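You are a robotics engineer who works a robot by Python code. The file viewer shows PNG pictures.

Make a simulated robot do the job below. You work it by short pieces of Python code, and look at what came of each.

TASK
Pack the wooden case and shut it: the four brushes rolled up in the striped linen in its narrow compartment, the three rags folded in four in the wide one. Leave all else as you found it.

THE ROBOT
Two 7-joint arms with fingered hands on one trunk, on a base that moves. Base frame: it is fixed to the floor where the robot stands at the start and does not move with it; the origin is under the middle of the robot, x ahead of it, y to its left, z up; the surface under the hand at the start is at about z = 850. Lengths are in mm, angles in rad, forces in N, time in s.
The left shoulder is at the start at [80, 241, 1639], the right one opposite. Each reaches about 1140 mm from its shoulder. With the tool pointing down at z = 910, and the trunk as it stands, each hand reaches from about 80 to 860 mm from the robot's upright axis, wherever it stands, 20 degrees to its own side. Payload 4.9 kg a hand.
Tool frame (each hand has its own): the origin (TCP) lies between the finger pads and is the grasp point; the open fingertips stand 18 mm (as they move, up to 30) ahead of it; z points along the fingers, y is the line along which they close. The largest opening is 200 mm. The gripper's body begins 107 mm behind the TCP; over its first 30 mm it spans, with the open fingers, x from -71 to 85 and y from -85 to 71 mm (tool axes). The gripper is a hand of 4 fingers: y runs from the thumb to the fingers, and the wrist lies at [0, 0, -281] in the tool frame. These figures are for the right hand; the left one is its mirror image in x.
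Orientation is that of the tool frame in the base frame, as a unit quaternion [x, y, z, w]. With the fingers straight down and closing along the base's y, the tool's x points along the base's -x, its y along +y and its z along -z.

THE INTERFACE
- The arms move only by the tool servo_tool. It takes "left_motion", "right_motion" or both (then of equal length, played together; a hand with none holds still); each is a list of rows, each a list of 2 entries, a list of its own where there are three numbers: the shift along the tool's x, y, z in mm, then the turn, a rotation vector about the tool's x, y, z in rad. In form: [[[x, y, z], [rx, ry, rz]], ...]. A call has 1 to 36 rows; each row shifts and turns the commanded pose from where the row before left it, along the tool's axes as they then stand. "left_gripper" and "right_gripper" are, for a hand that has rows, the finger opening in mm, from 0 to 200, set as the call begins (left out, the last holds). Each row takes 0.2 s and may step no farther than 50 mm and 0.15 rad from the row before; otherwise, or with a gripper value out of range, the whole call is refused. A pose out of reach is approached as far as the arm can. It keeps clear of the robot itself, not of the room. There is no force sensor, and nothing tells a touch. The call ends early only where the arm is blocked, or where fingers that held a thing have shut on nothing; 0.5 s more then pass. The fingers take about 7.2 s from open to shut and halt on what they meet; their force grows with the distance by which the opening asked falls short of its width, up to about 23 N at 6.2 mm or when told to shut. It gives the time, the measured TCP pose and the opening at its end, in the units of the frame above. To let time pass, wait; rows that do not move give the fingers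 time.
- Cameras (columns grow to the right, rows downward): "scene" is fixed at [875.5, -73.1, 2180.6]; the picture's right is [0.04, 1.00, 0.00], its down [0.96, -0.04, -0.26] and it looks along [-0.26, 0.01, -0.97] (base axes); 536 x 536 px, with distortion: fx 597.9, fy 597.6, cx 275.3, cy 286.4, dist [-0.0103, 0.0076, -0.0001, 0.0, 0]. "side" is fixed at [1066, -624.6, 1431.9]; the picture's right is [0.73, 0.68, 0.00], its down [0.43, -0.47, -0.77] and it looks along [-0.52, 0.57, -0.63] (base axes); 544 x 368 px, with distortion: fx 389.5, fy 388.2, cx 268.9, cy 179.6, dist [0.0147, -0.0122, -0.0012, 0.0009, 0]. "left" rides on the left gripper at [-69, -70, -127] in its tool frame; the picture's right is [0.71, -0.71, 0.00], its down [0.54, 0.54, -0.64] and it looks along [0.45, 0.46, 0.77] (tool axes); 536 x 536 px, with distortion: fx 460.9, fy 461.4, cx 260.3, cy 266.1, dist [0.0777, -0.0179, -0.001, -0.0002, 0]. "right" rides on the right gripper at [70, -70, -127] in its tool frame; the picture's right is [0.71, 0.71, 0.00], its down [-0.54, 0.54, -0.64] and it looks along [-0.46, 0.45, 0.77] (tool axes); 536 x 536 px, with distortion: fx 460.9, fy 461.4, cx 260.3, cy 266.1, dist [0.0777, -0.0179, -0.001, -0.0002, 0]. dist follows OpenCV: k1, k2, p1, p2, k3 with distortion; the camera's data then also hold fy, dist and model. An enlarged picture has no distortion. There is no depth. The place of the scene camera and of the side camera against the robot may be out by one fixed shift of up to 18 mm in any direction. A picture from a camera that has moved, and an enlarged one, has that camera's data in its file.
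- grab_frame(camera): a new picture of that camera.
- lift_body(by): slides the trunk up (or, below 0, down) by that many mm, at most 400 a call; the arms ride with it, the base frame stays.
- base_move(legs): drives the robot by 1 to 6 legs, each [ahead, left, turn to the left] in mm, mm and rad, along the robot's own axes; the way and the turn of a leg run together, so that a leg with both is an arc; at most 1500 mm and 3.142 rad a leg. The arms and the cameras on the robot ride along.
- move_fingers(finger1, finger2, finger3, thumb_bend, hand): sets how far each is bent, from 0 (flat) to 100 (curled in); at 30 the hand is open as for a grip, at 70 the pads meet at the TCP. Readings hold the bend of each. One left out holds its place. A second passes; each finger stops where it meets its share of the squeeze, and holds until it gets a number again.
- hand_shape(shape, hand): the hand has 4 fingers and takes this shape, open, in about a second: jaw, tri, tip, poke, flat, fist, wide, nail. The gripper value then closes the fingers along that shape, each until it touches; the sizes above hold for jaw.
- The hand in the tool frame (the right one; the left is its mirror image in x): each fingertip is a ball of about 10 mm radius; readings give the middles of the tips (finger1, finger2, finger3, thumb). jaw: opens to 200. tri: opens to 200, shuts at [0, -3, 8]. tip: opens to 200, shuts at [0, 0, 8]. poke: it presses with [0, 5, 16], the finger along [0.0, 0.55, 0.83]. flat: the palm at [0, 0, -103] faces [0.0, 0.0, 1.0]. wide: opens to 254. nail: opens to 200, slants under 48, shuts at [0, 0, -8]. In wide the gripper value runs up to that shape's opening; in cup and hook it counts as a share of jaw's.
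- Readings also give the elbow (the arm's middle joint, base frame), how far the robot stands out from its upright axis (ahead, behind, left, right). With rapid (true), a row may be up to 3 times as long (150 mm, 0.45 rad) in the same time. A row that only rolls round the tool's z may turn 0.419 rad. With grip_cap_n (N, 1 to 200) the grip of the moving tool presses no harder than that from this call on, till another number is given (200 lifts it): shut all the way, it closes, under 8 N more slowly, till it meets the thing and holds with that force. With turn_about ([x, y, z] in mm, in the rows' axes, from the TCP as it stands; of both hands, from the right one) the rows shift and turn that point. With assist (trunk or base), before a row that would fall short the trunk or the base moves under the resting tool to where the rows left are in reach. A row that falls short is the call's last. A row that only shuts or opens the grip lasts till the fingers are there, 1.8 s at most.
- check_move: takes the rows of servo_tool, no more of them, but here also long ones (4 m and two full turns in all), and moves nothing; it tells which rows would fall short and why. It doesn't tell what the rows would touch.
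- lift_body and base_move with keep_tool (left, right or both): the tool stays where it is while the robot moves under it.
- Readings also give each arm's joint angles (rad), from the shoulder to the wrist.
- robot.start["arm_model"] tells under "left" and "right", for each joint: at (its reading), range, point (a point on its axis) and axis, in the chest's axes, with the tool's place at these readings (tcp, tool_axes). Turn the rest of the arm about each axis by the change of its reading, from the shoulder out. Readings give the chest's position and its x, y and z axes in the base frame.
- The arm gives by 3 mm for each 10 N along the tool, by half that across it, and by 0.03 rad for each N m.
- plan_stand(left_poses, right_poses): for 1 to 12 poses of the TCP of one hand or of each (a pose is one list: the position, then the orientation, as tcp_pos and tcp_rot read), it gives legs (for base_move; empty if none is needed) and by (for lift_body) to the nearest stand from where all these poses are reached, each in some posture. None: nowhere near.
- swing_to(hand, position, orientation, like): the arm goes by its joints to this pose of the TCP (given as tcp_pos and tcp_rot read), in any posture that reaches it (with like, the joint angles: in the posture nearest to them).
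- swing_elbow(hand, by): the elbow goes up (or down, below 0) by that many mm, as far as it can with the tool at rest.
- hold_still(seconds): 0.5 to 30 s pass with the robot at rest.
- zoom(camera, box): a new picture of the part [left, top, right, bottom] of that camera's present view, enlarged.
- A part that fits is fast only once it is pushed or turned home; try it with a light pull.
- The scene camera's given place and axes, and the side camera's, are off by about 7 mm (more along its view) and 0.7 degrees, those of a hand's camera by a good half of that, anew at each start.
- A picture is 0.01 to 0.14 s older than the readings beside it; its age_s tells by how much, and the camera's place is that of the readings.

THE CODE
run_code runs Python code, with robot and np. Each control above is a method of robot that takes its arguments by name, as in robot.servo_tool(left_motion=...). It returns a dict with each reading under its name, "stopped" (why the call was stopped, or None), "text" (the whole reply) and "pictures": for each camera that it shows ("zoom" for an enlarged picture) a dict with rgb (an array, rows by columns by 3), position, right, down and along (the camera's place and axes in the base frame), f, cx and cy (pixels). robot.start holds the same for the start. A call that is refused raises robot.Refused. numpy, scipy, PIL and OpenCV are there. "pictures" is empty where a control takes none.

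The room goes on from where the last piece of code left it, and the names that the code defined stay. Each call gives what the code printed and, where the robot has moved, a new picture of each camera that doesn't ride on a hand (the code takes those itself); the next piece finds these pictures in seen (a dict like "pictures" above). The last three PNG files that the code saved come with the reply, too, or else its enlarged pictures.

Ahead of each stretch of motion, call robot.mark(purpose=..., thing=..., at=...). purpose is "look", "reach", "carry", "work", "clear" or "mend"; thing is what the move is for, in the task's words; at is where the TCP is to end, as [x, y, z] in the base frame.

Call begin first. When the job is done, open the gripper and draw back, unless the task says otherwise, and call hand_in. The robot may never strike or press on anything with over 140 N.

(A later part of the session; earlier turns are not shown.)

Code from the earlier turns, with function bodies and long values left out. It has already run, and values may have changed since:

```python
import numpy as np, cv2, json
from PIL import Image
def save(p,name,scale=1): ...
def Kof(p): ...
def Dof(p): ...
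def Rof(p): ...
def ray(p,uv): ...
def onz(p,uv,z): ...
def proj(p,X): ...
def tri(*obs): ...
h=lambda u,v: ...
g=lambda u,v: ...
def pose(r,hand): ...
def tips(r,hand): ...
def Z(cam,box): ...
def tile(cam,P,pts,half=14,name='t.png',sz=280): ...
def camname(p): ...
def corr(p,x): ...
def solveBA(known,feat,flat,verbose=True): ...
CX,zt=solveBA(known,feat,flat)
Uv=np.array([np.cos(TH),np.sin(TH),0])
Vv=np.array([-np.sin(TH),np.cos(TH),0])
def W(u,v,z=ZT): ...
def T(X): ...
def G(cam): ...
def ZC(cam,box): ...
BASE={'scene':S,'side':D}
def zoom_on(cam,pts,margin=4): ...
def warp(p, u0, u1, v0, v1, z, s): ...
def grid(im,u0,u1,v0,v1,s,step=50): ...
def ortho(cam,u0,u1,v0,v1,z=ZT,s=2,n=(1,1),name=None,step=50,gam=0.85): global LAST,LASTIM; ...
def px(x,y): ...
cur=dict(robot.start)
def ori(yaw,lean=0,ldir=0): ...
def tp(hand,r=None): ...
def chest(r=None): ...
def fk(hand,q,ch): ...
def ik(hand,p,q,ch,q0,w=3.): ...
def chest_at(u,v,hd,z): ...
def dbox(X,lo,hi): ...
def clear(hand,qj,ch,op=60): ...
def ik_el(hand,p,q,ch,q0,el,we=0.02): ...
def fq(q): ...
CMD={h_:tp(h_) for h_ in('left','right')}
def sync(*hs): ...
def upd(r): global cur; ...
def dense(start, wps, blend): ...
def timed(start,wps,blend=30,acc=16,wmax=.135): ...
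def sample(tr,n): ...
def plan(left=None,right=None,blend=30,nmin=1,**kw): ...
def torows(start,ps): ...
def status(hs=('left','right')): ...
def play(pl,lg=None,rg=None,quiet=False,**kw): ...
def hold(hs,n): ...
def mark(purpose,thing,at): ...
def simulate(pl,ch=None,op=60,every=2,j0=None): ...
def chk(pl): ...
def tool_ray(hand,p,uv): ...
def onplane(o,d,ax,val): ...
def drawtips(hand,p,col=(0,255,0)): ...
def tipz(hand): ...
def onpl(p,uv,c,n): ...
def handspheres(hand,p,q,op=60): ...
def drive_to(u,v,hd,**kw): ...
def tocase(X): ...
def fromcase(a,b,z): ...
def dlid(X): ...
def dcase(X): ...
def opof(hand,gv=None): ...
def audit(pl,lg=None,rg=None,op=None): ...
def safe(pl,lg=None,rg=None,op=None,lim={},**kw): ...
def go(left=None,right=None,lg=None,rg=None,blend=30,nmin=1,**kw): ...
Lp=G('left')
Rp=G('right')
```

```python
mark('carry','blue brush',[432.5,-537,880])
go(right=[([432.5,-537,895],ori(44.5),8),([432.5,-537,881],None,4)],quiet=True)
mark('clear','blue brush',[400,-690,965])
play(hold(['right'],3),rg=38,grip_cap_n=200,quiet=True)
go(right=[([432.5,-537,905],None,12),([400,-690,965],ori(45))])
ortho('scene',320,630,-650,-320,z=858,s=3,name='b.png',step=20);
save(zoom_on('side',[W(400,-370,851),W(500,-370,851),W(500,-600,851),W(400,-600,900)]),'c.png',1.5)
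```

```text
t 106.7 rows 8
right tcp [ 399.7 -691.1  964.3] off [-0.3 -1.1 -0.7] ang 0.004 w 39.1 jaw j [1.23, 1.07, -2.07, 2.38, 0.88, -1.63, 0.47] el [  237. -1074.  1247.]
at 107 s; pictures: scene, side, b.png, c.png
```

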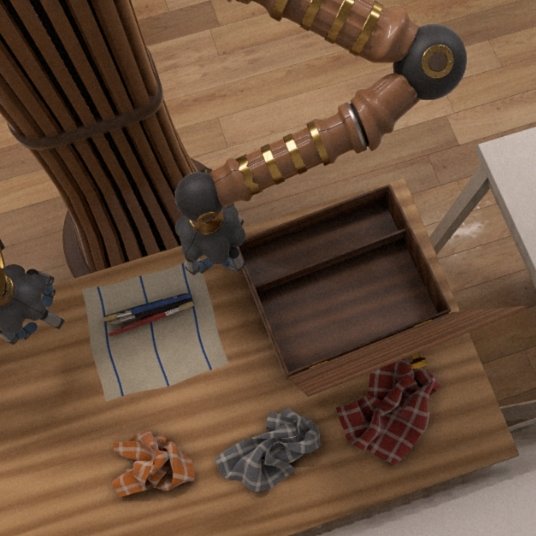

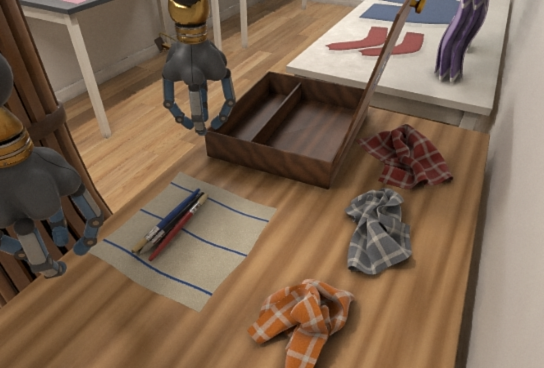

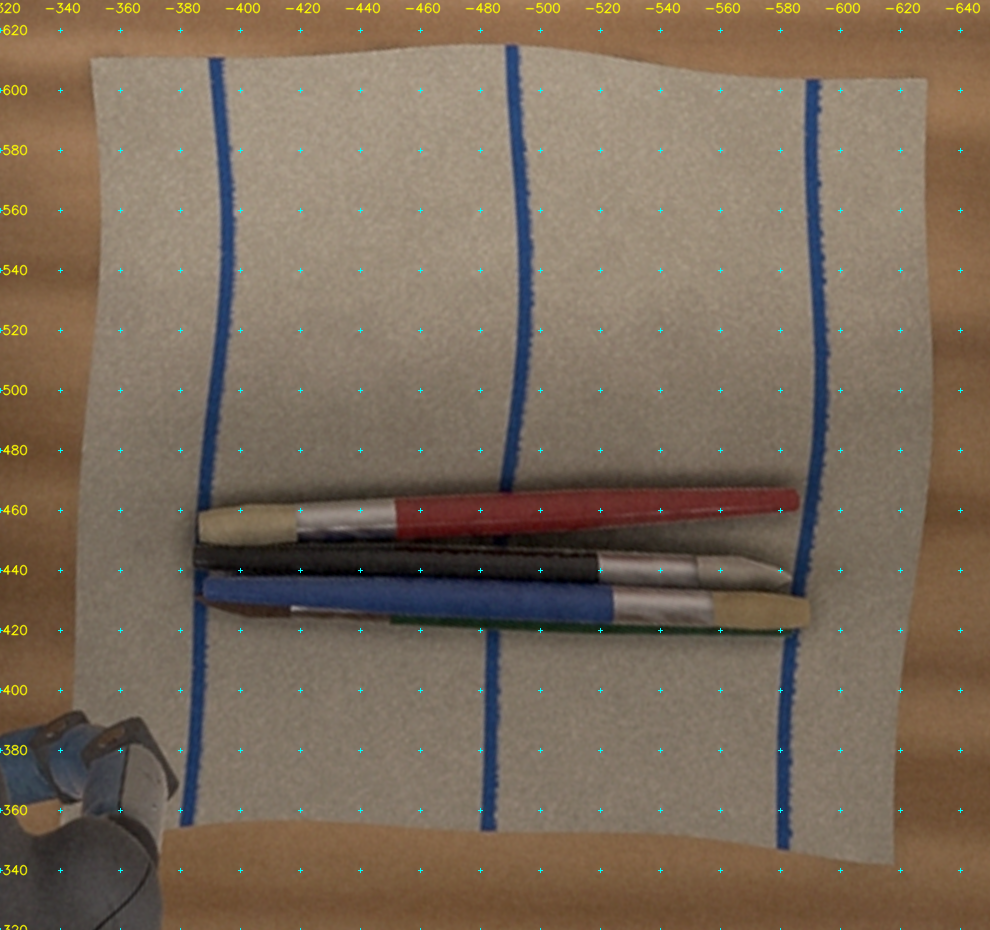

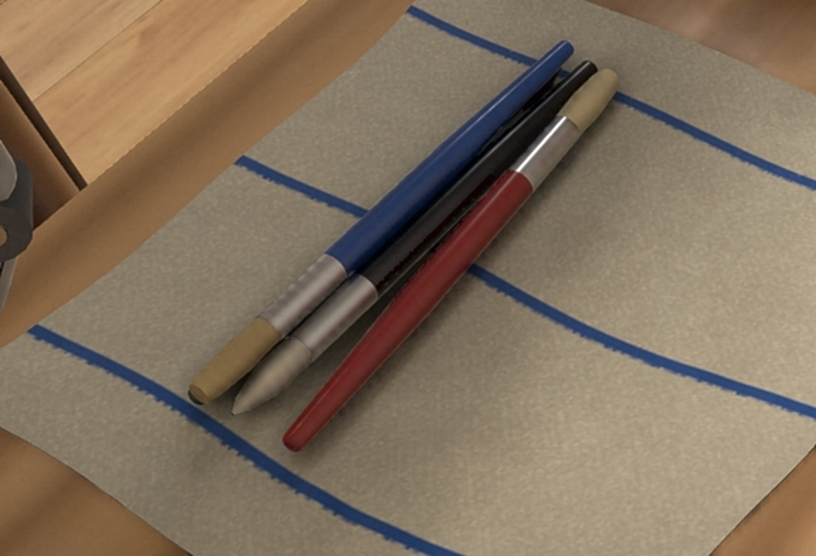

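```python
def dirv(a): a=np.radians(a);return np.array([np.cos(a),np.sin(a),0])
mark('reach','striped linen',[367,-370,880])
upd(robot.hand_shape(shape='tip',hand='left'));upd(robot.hand_shape(shape='tip',hand='right'))
print(cur['left_fingertips'])
oL=np.array([355,-348,0.]);oR=np.array([347,-611,0.])
sL=oL+25*dirv(-60);sR=oR+25*dirv(60)
go(left=[(sL+[0,0,950],ori(-60),7),(sL+[0,0,885],None,6)],right=[(sR+[0,-20,945],ori(60),7),(sR+[0,0,885],None,6)],lg=30,rg=30,nmin=24,op={'left':(290,90),'right':(290,90)})
print(cur['left_fingertips'],cur['right_fingertips'])
Lp=G('left');Rp=G('right')
Image.fromarray(np.hstack([drawtips('left',Lp),drawtips('right',Rp)])).save('a.png')
```

```text
[[-146.4, -0.8, -13.3], [-0.2, 108.5, 8.1], [146.2, -0.5, -12.9], [0.5, -109.8, 7.2]]
t 114.2 rows 24
left tcp [ 368.3 -369.3  884.2] off [ 0.8  0.3 -0.8] ang 0.005 w 30.9 tip j [0.8, 1.2, -2.27, 2.26, 0.82, -1.33, 0.64] el [ 378.   28. 1290.]
right tcp [ 359.4 -590.8  883.7] off [-0.1 -1.5 -1.3] ang 0.004 w 29.4 tip j [1.0, 0.94, -2.22, 2.27, 0.7, -1.57, 0.43] el [  290. -1001.  1196.]
[[-146.4, -0.8, -13.3], [-0.8, 24.1, 8.1], [144.5, -0.1, -11.6], [0.0, -24.6, 8.2]] [[146.9, 0.2, -14.2], [-0.3, 23.3, 8.2], [-145.9, -0.2, -14.5], [-0.2, -25.0, 7.9]]
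at 114 s; pictures: scene, side, a.png
```

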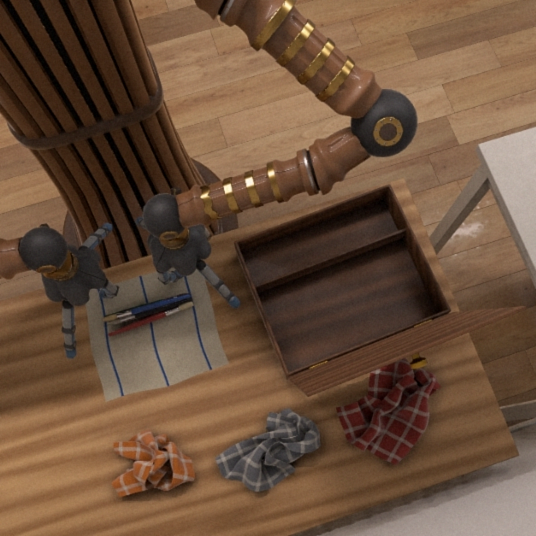

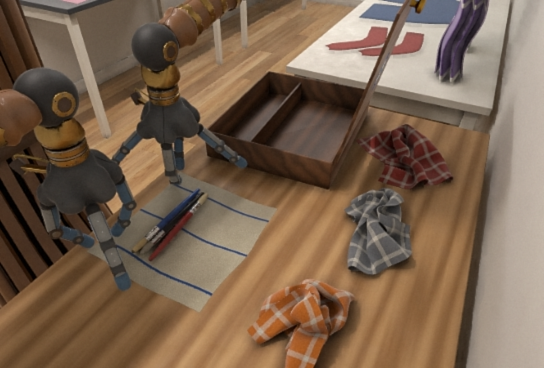

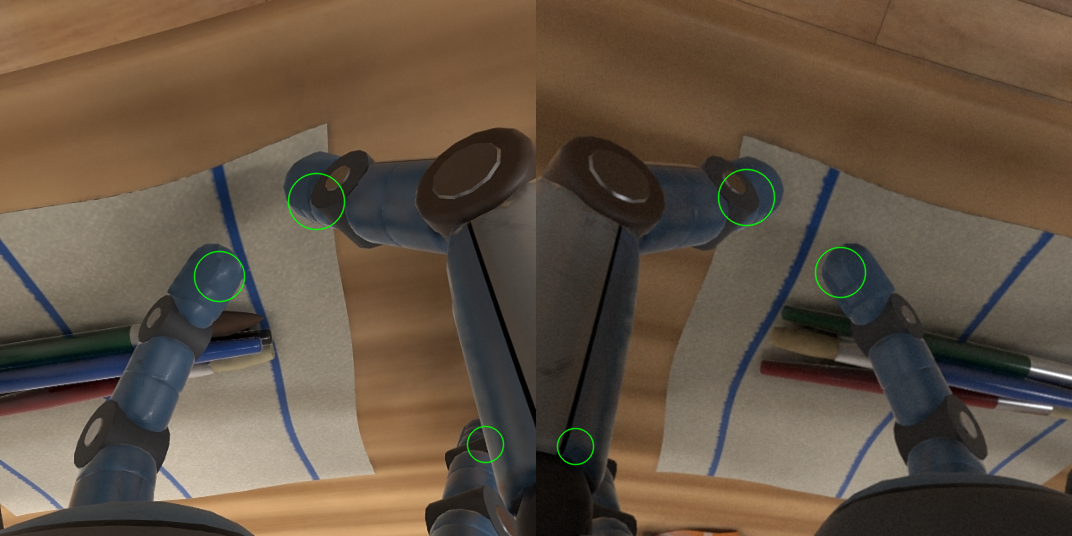

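```python
print(T(onz(Lp,(327,123),852)),T(onz(Rp,(743-536,136),852)))
print(T(onz(Lp,(374,473),852)),T(onz(Rp,(657-536,471),852)))
mark('reach','striped linen',[367,-370,868])
go(left=[(sL+[0,0,868],None,5)],right=[(sR+[0,0,868],None,5)])
print(tipz('left'),tipz('right'))
```

```text
[ 340.5 -339.2  852. ] [ 336.9 -617.4  852. ]
[ 600.1 -351.   852. ] [ 599.2 -629.1  852. ]
t 115.4 rows 4
left tcp [ 367.5 -369.7  869.6] off [ 0.  -0.1  1.6] ang 0.003 w 31.5 tip j [0.8, 1.18, -2.29, 2.23, 0.8, -1.32, 0.63] el [ 376.   24. 1282.]
right tcp [ 359.8 -591.   869.1] off [ 0.3 -1.6  1.1] ang 0.004 w 30.0 tip j [1.01, 0.94, -2.23, 2.24, 0.68, -1.54, 0.42] el [ 289. -999. 1193.]
[[ 240.5 -442.6  883. ]
 [ 378.9 -391.   861.5]
 [ 492.4 -297.   881.1]
 [ 356.2 -348.7  863.1]] [[ 232.7 -517.4  883.4]
 [ 371.3 -570.8  860.8]
 [ 486.1 -664.2  883.5]
 [ 347.6 -611.4  861.1]]
at 115 s; pictures: scene, side
```

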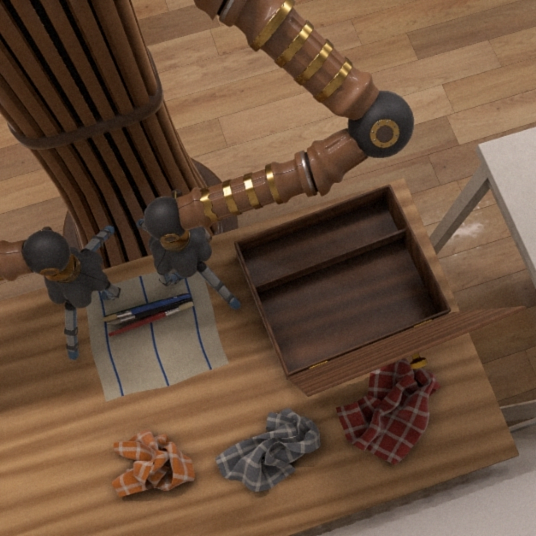

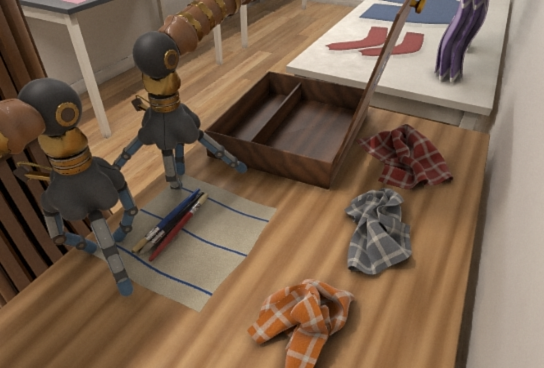

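```python
def close_rows(hand,d,dist,z,n=7,rate=2.8):
    p,q=CMD[hand];return [(np.r_[(p+d*min(dist,rate*(i+1)))[:2],z],q) for i in range(n)]
mark('work','striped linen',[375,-383,867])
play({'left':close_rows('left',dirv(-60),15,867),'right':close_rows('right',dirv(60),15,867)},lg=0,rg=0,grip_cap_n=200)
print(cur['left_fingertips'],cur['right_fingertips'])
def hands(name='a.png'):
    global Lp,Rp
    Lp=G('left');Rp=G('right');Image.fromarray(np.hstack([Lp['rgb'],Rp['rgb']])).save(name)
hands()
```

```text
t 117.5 rows 7
left tcp [ 375.5 -383.2  868.9] off [ 0.5 -0.5  1.9] ang 0.007 w 0.0 tip j [0.76, 1.17, -2.27, 2.2, 0.82, -1.31, 0.64] el [ 385.   12. 1281.]
right tcp [ 366.8 -578.   871.1] off [-0.2 -1.6  4.1] ang 0.003 w 0.0 tip j [0.97, 0.92, -2.2, 2.22, 0.7, -1.56, 0.42] el [ 297. -986. 1188.]
[[-129.4, -1.0, -1.0], [2.6, 5.9, 7.0], [129.6, 0.3, -1.7], [0.3, -4.8, 6.9]] [[133.5, -0.4, -2.9], [-0.2, 8.8, 10.2], [-132.3, 0.2, -2.7], [-0.2, -8.7, 10.3]]
at 117 s; pictures: scene, side, a.png
```

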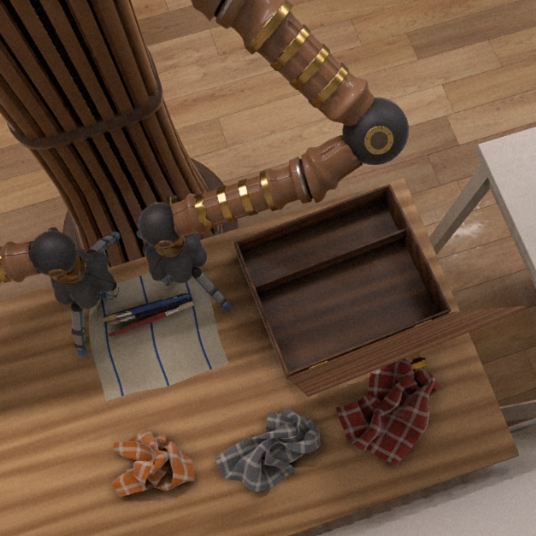

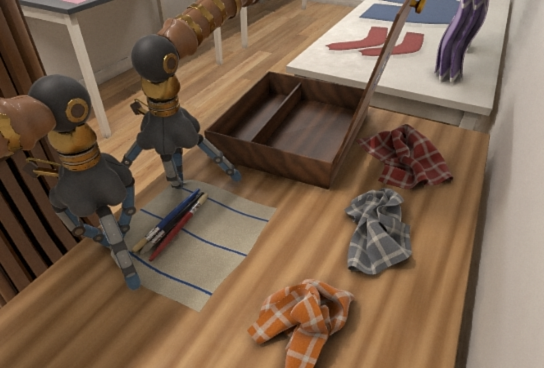

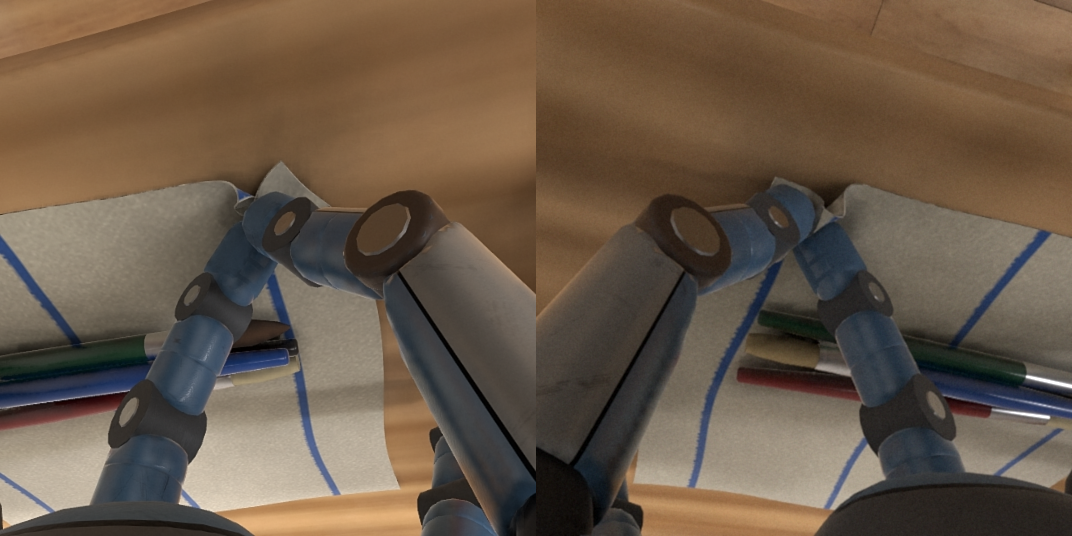

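```python
mark('work','striped linen',[398,-383,903])
go(left=[([380,-382,882],None,8),([398,-380,903],None,10)],right=[([372,-579,882],None,8),([391,-581,904],None,10)])
print(cur['left_fingertips'],cur['right_fingertips'])
hands()
save(zoom_on('side',[W(330,-330,851),W(500,-330,851),W(500,-630,851),W(330,-630,930)]),'c.png',1.5)
```

```text
t 119.7 rows 5
left tcp [ 399.1 -380.1  901.9] off [ 1.1 -0.1 -1.1] ang 0.005 w 1.5 tip j [0.76, 1.22, -2.19, 2.22, 0.9, -1.34, 0.6] el [ 393.   18. 1303.]
right tcp [ 390.8 -582.4  903.1] off [-0.2 -1.4 -0.9] ang 0.002 w 0.0 tip j [0.95, 0.94, -2.11, 2.24, 0.77, -1.61, 0.4] el [ 308. -989. 1200.]
[[-129.4, -1.0, -1.0], [2.3, 8.3, 7.4], [129.6, 0.3, -1.7], [0.5, -9.6, 6.0]] [[115.6, -0.6, 5.0], [0.2, 9.4, 10.0], [-114.6, -0.6, 5.6], [-0.2, -8.7, 10.3]]
at 120 s; pictures: scene, side, a.png, c.png
```

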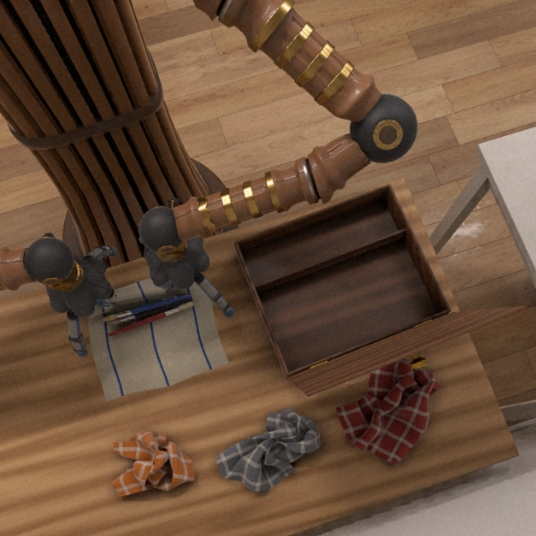

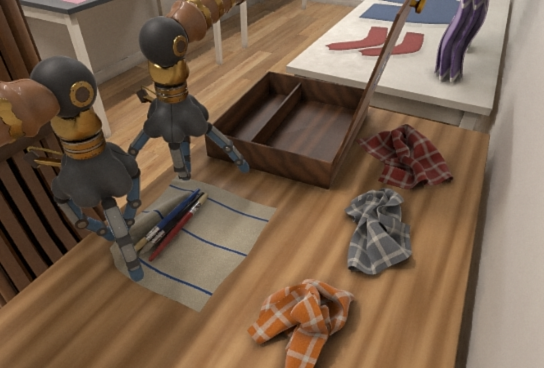

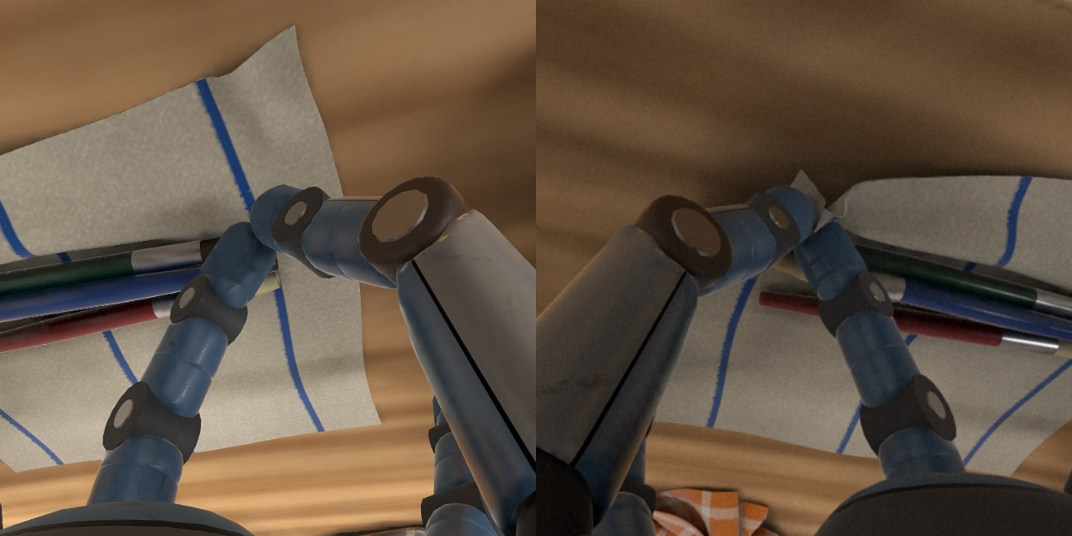

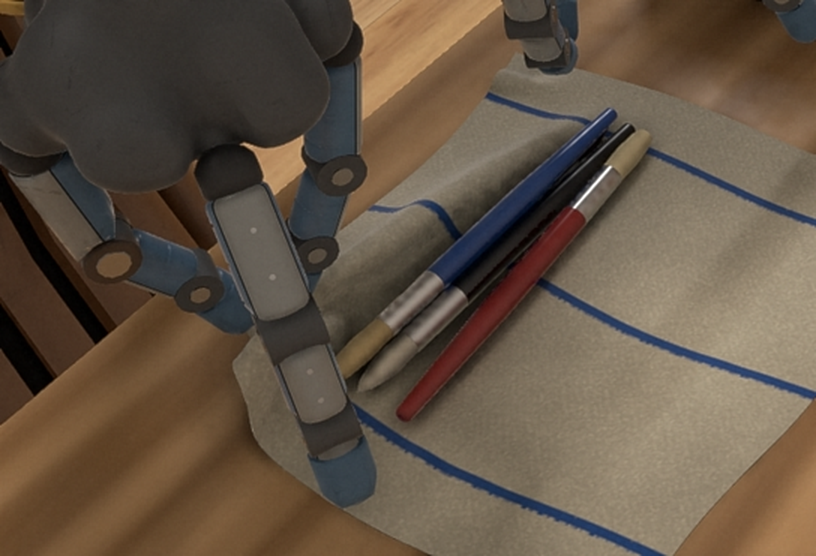

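```python
o1=ortho(Lp,320,640,-520,-320,z=852,s=2.5,step=20);o2=ortho('scene',320,640,-520,-320,z=852,s=2.5,step=20)
Image.fromarray(np.hstack([o1,o2])).save('a.png')
o1=ortho(Rp,440,640,-660,-460,z=852,s=2.5,step=20);o2=ortho('scene',440,640,-660,-460,z=852,s=2.5,step=20)
Image.fromarray(np.hstack([o1,o2])).save('b.png')
z=zoom_on('scene',[W(220,-270,880),W(540,-270,880),W(540,-700,880),W(220,-700,880)])
z2=dict(z);z2['rgb']=drawtips('left',z);save(drawtips('right',z2),'c.png',1.8)
```

```text
at 120 s; pictures: a.png, b.png, c.png
```

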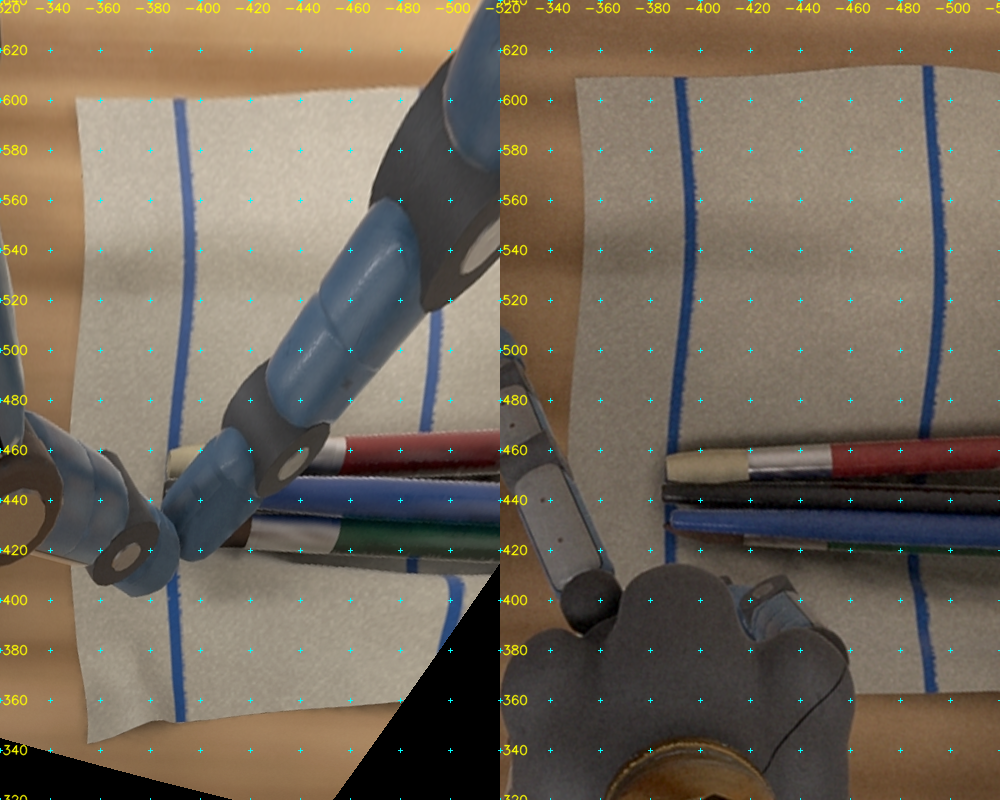

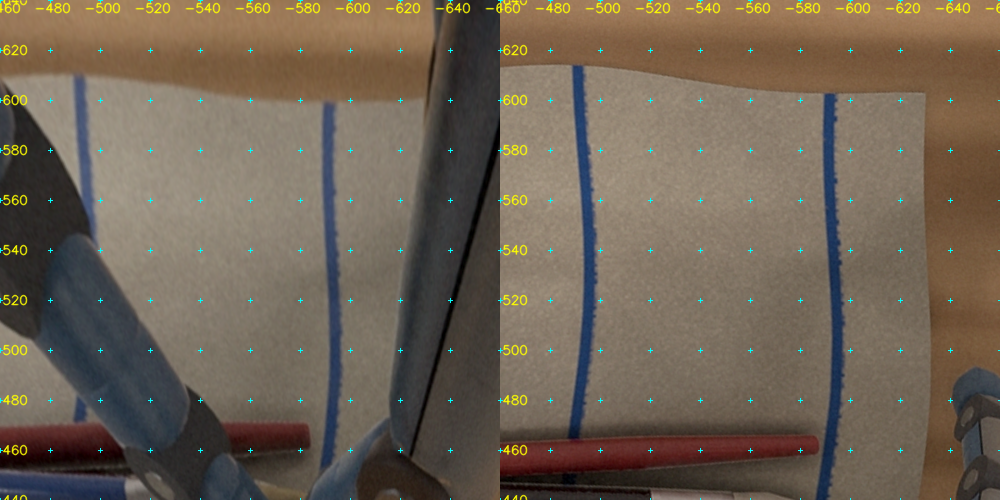

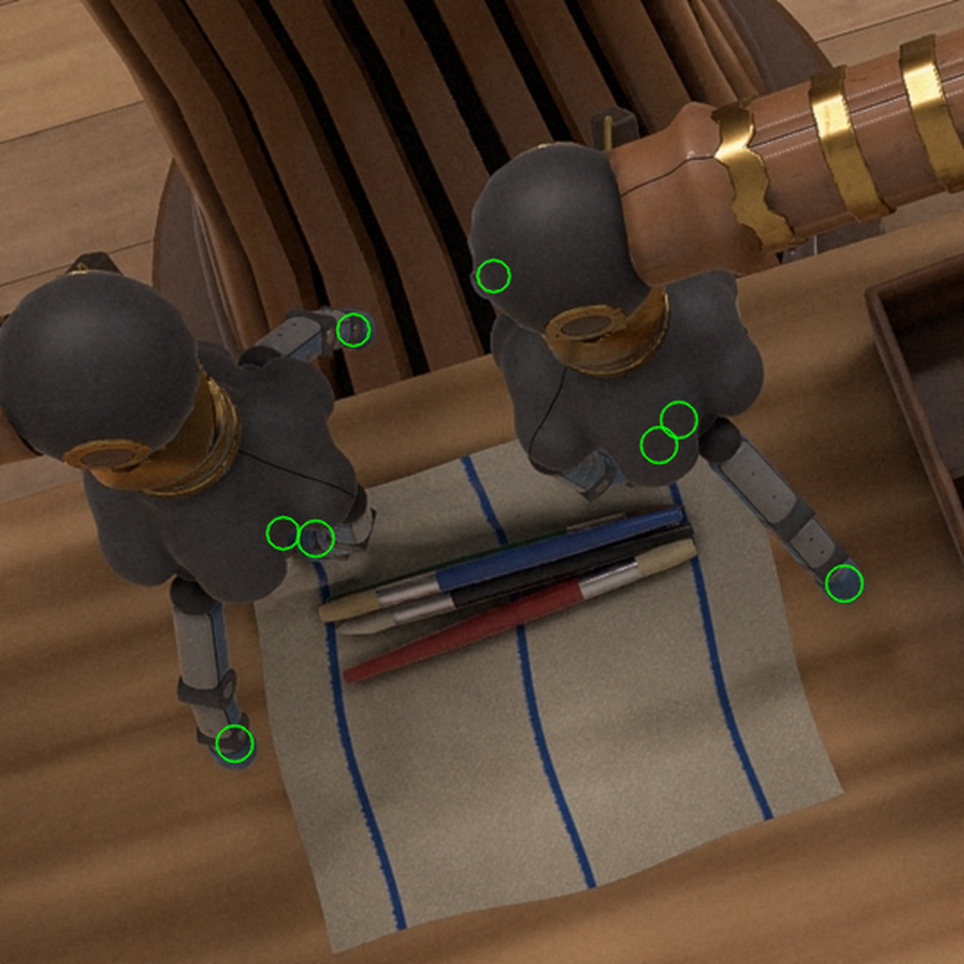

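```python
CX['left']=CX['left']+[1.7,2.52,2.12,0,0,0];CX['right']=CX['right']+[0,1.07,.9,0,0,0]
for c_ in('scene','side'):
    sh=-1.5*Uv+0.7*Vv;CX[c_]=CX[c_]+np.r_[Rof(BASE[c_])@sh,0,0,0];BASE[c_]=G(c_)
oL=np.array([353,-361,0.]);dL=dirv(-80);sL=oL+29*dL
mark('mend','striped linen',list(sL[:2])+[866.5])
go(left=[(sL+[0,0,890],ori(-80),10),(sL+[0,0,866.5],None,5)],lg=38,nmin=9,blend=10)
print(tipz('left'));hands()
```

```text
t 122.2 rows 10
left tcp [ 358.4 -390.3  869.1] off [ 0.4 -0.7  2.6] ang 0.004 w 39.9 tip j [0.68, 1.23, -2.31, 2.22, 0.81, -1.26, 0.4] el [ 413.   -8. 1303.]
[[ 214.8 -415.2  881.7]
 [ 364.6 -417.7  862. ]
 [ 500.6 -365.6  880.5]
 [ 353.9 -362.9  862.4]]
at 122 s; pictures: scene, side, a.png
```

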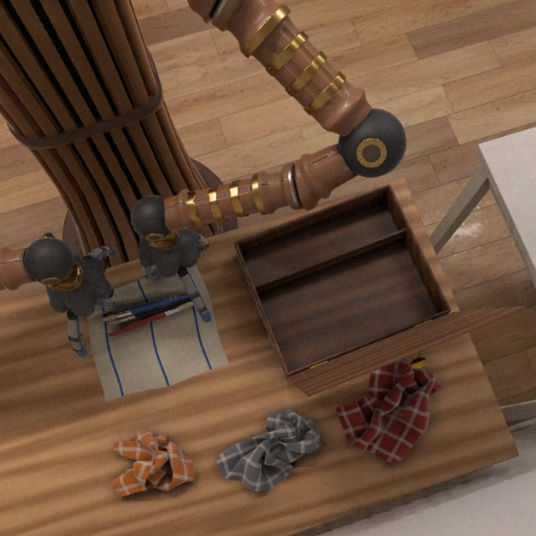

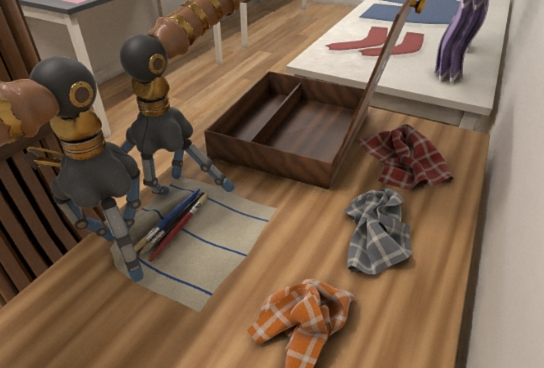

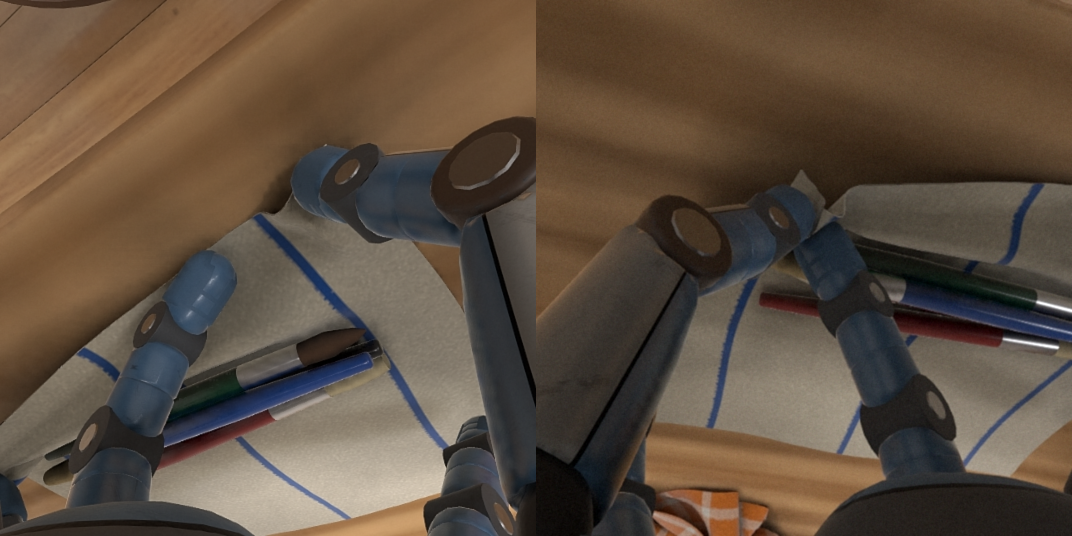

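```python
play({'left':close_rows('left',dL,15,866.5,n=9,rate=2.4)},lg=0)
print(cur['left_fingertips'])
mark('work','striped linen',[392,-392,903])
go(left=[([366,-402,882],None,7),([392,-392,904],None,10)])
print(cur['left_fingertips'])
hands();save(zoom_on('side',[W(330,-330,851),W(500,-330,851),W(500,-630,851),W(330,-630,930)]),'c.png',1.5)
```

```text
STOPPED stopped in row 9 (left hand): the held thing left the tool; the commanded pose is now the measured one
left tcp [ 361.8 -406.1  872. ] off [ 1.1 -1.8  5.5] ang 0.004 w 0.0 tip j [0.65, 1.21, -2.28, 2.21, 0.82, -1.28, 0.41] el [ 418.  -21. 1298.]
Traceback (most recent call last):
  File "code51", line 2, in <module>
    play({'left':close_rows('left',dL,15,866.5,n=9,rate=2.4)},lg=0)
    ~~~~^^^^^^^^^^^^^^^^^^^^^^^^^^^^^^^^^^^^^^^^^^^^^^^^^^^^^^^^^^^
  File "code11", line 61, in play
    print('STOPPED',r['stopped']);status(pl.keys());sync(*pl.keys());raise RuntimeError('stopped')
                                                                     ^^^^^^^^^^^^^^^^^^^^^^^^^^^^^
RuntimeError: stopped
at 125 s; pictures: scene, side
```

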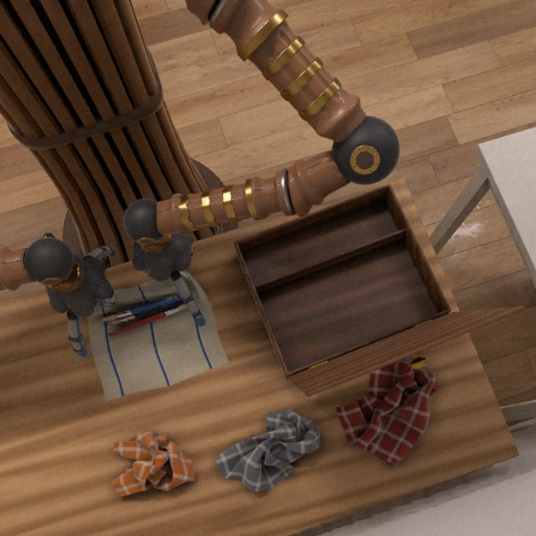

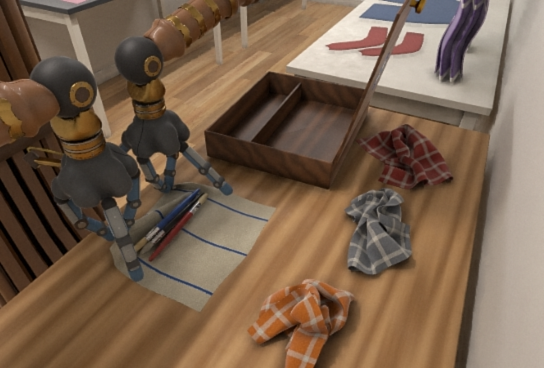

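```python
print(cur['left_fingertips']);hands();save(zoom_on('side',[W(330,-350,851),W(420,-350,851),W(420,-460,851),W(330,-460,900)]),'c.png',1.5)
save(ZC('left',[150,120,400,370]),'b.png',1.3)
```

```text
[[-145.7, -0.1, -12.8], [-0.5, 6.2, 9.8], [146.0, -0.1, -13.1], [-0.3, -8.3, 10.5]]
at 125 s; pictures: a.png, c.png, b.png
```

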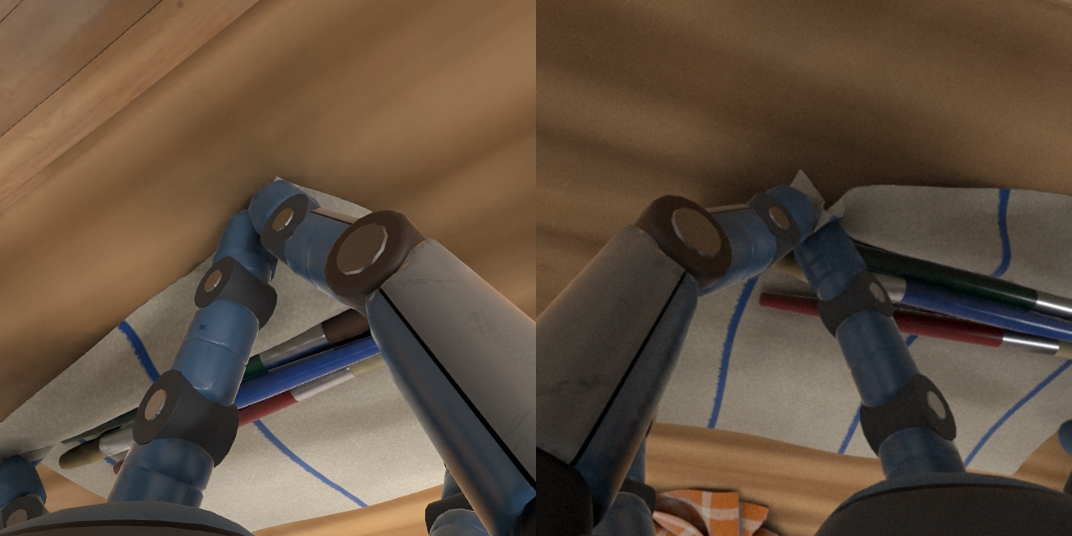

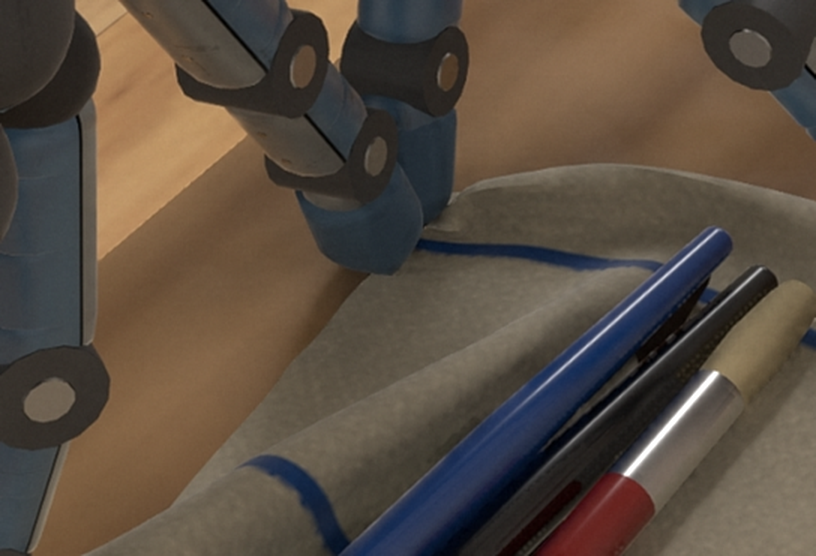

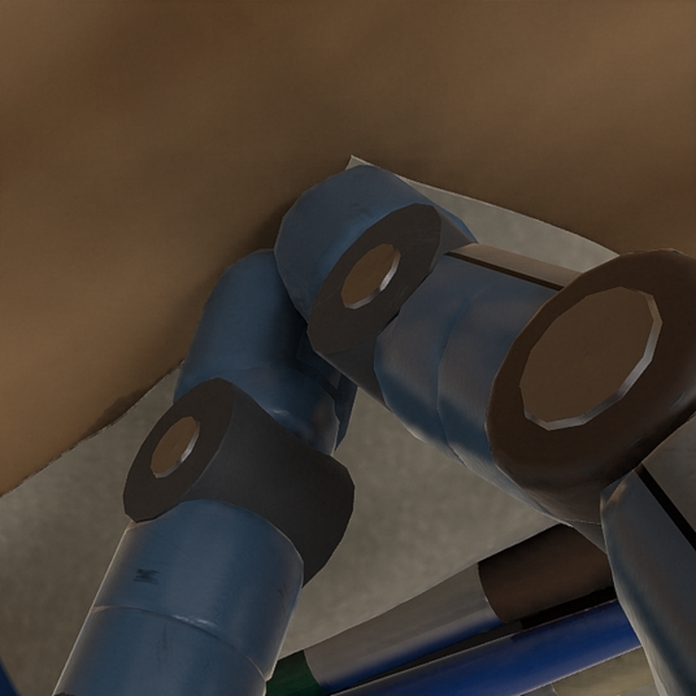

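```python
go(left=[([366,-402,892],None,7)])
print(cur['left_fingertips']);hands();save(zoom_on('side',[W(330,-330,851),W(440,-330,851),W(440,-480,851),W(330,-480,900)]),'c.png',1.5)
```

```text
t 126.5 rows 4
left tcp [ 366.4 -401.3  888.1] off [ 0.4  0.7 -3.9] ang 0.002 w 0.0 tip j [0.66, 1.24, -2.26, 2.24, 0.85, -1.3, 0.4] el [ 420.  -14. 1309.]
[[-115.7, 0.2, 6.6], [0.4, 3.4, 10.1], [119.6, 0.2, 5.5], [0.0, -8.6, 12.0]]
at 127 s; pictures: scene, side, a.png, c.png
```

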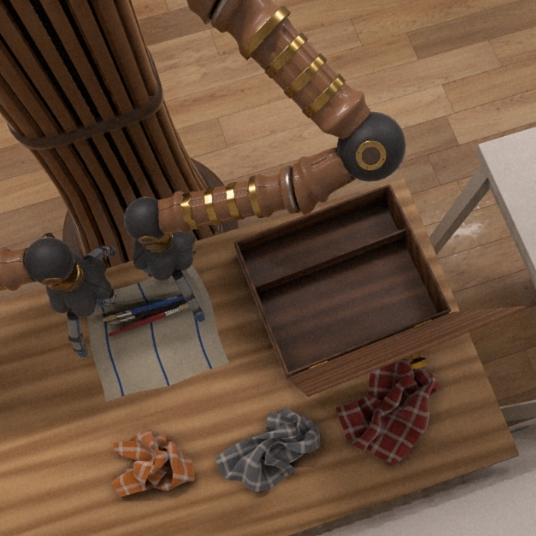

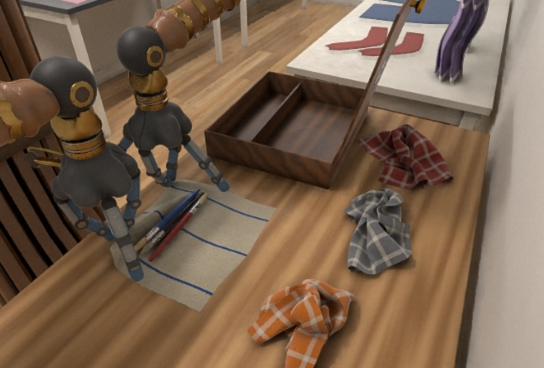

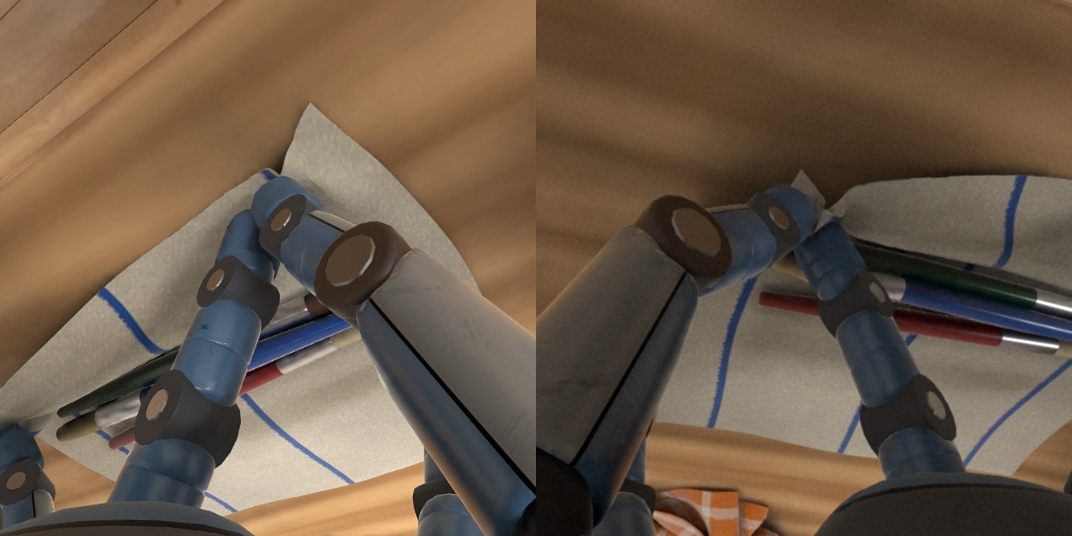

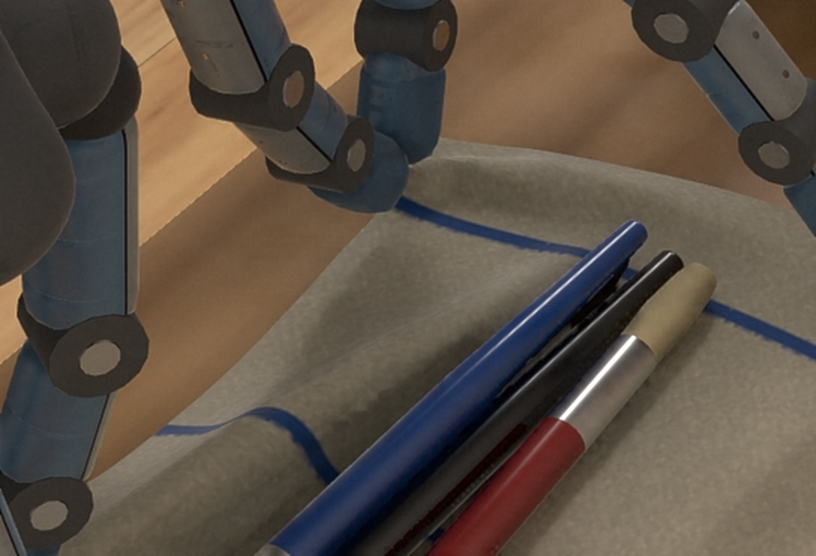

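```python
sync('left')
ortho(Lp,310,440,-480,-320,z=853,s=5,step=10,name='a.png');
```

```text
at 127 s; pictures: a.png
```

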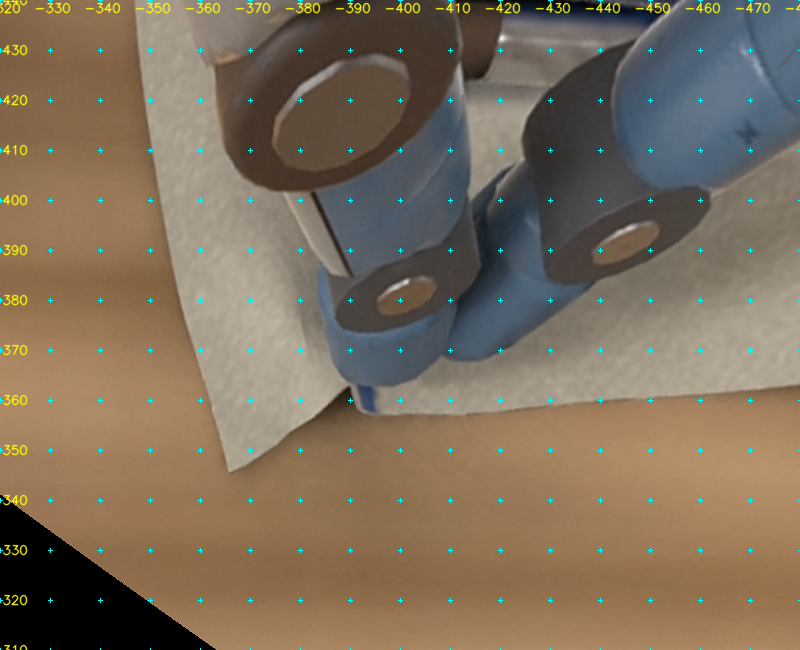

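```python
oL=np.array([366,-369,0.]);dL=dirv(-79);sL=oL+27*dL
mark('mend','striped linen',list(sL[:2])+[866.5])
go(left=[(sL+[0,0,890],ori(-79),10)],lg=34,nmin=6,quiet=True)
go(left=[(sL+[0,0,867],None,6)])
print(tipz('left'));hands('b.png')
try: play({'left':close_rows('left',dL,5,867,n=7,rate=1.0)},lg=0)
except RuntimeError: pass
print(cur['left_fingertips']);hands();save(zoom_on('side',[W(330,-330,851),W(440,-330,851),W(440,-480,851),W(330,-480,900)]),'c.png',1.5)
```

```text
t 130.0 rows 4
left tcp [ 370.7 -395.3  869.5] off [-0.4  0.2  2.5] ang 0.002 w 35.1 tip j [0.67, 1.22, -2.29, 2.2, 0.84, -1.27, 0.39] el [ 414.  -12. 1301.]
[[ 227.5 -422.9  882.6]
 [ 375.  -420.9  862.5]
 [ 513.8 -366.6  882.8]
 [ 365.2 -369.9  862. ]]
t 131.9 rows 7
left tcp [ 371.4 -398.9  869.3] off [-0.7  1.5  2.3] ang 0.003 w 4.2 tip j [0.66, 1.22, -2.28, 2.19, 0.84, -1.27, 0.39] el [ 415.  -15. 1299.]
[[-145.8, -0.1, -13.2], [0.3, 19.3, 6.8], [144.6, -0.4, -12.4], [-0.5, -0.4, 9.0]]
at 133 s; pictures: scene, side, b.png, a.png, c.png
```

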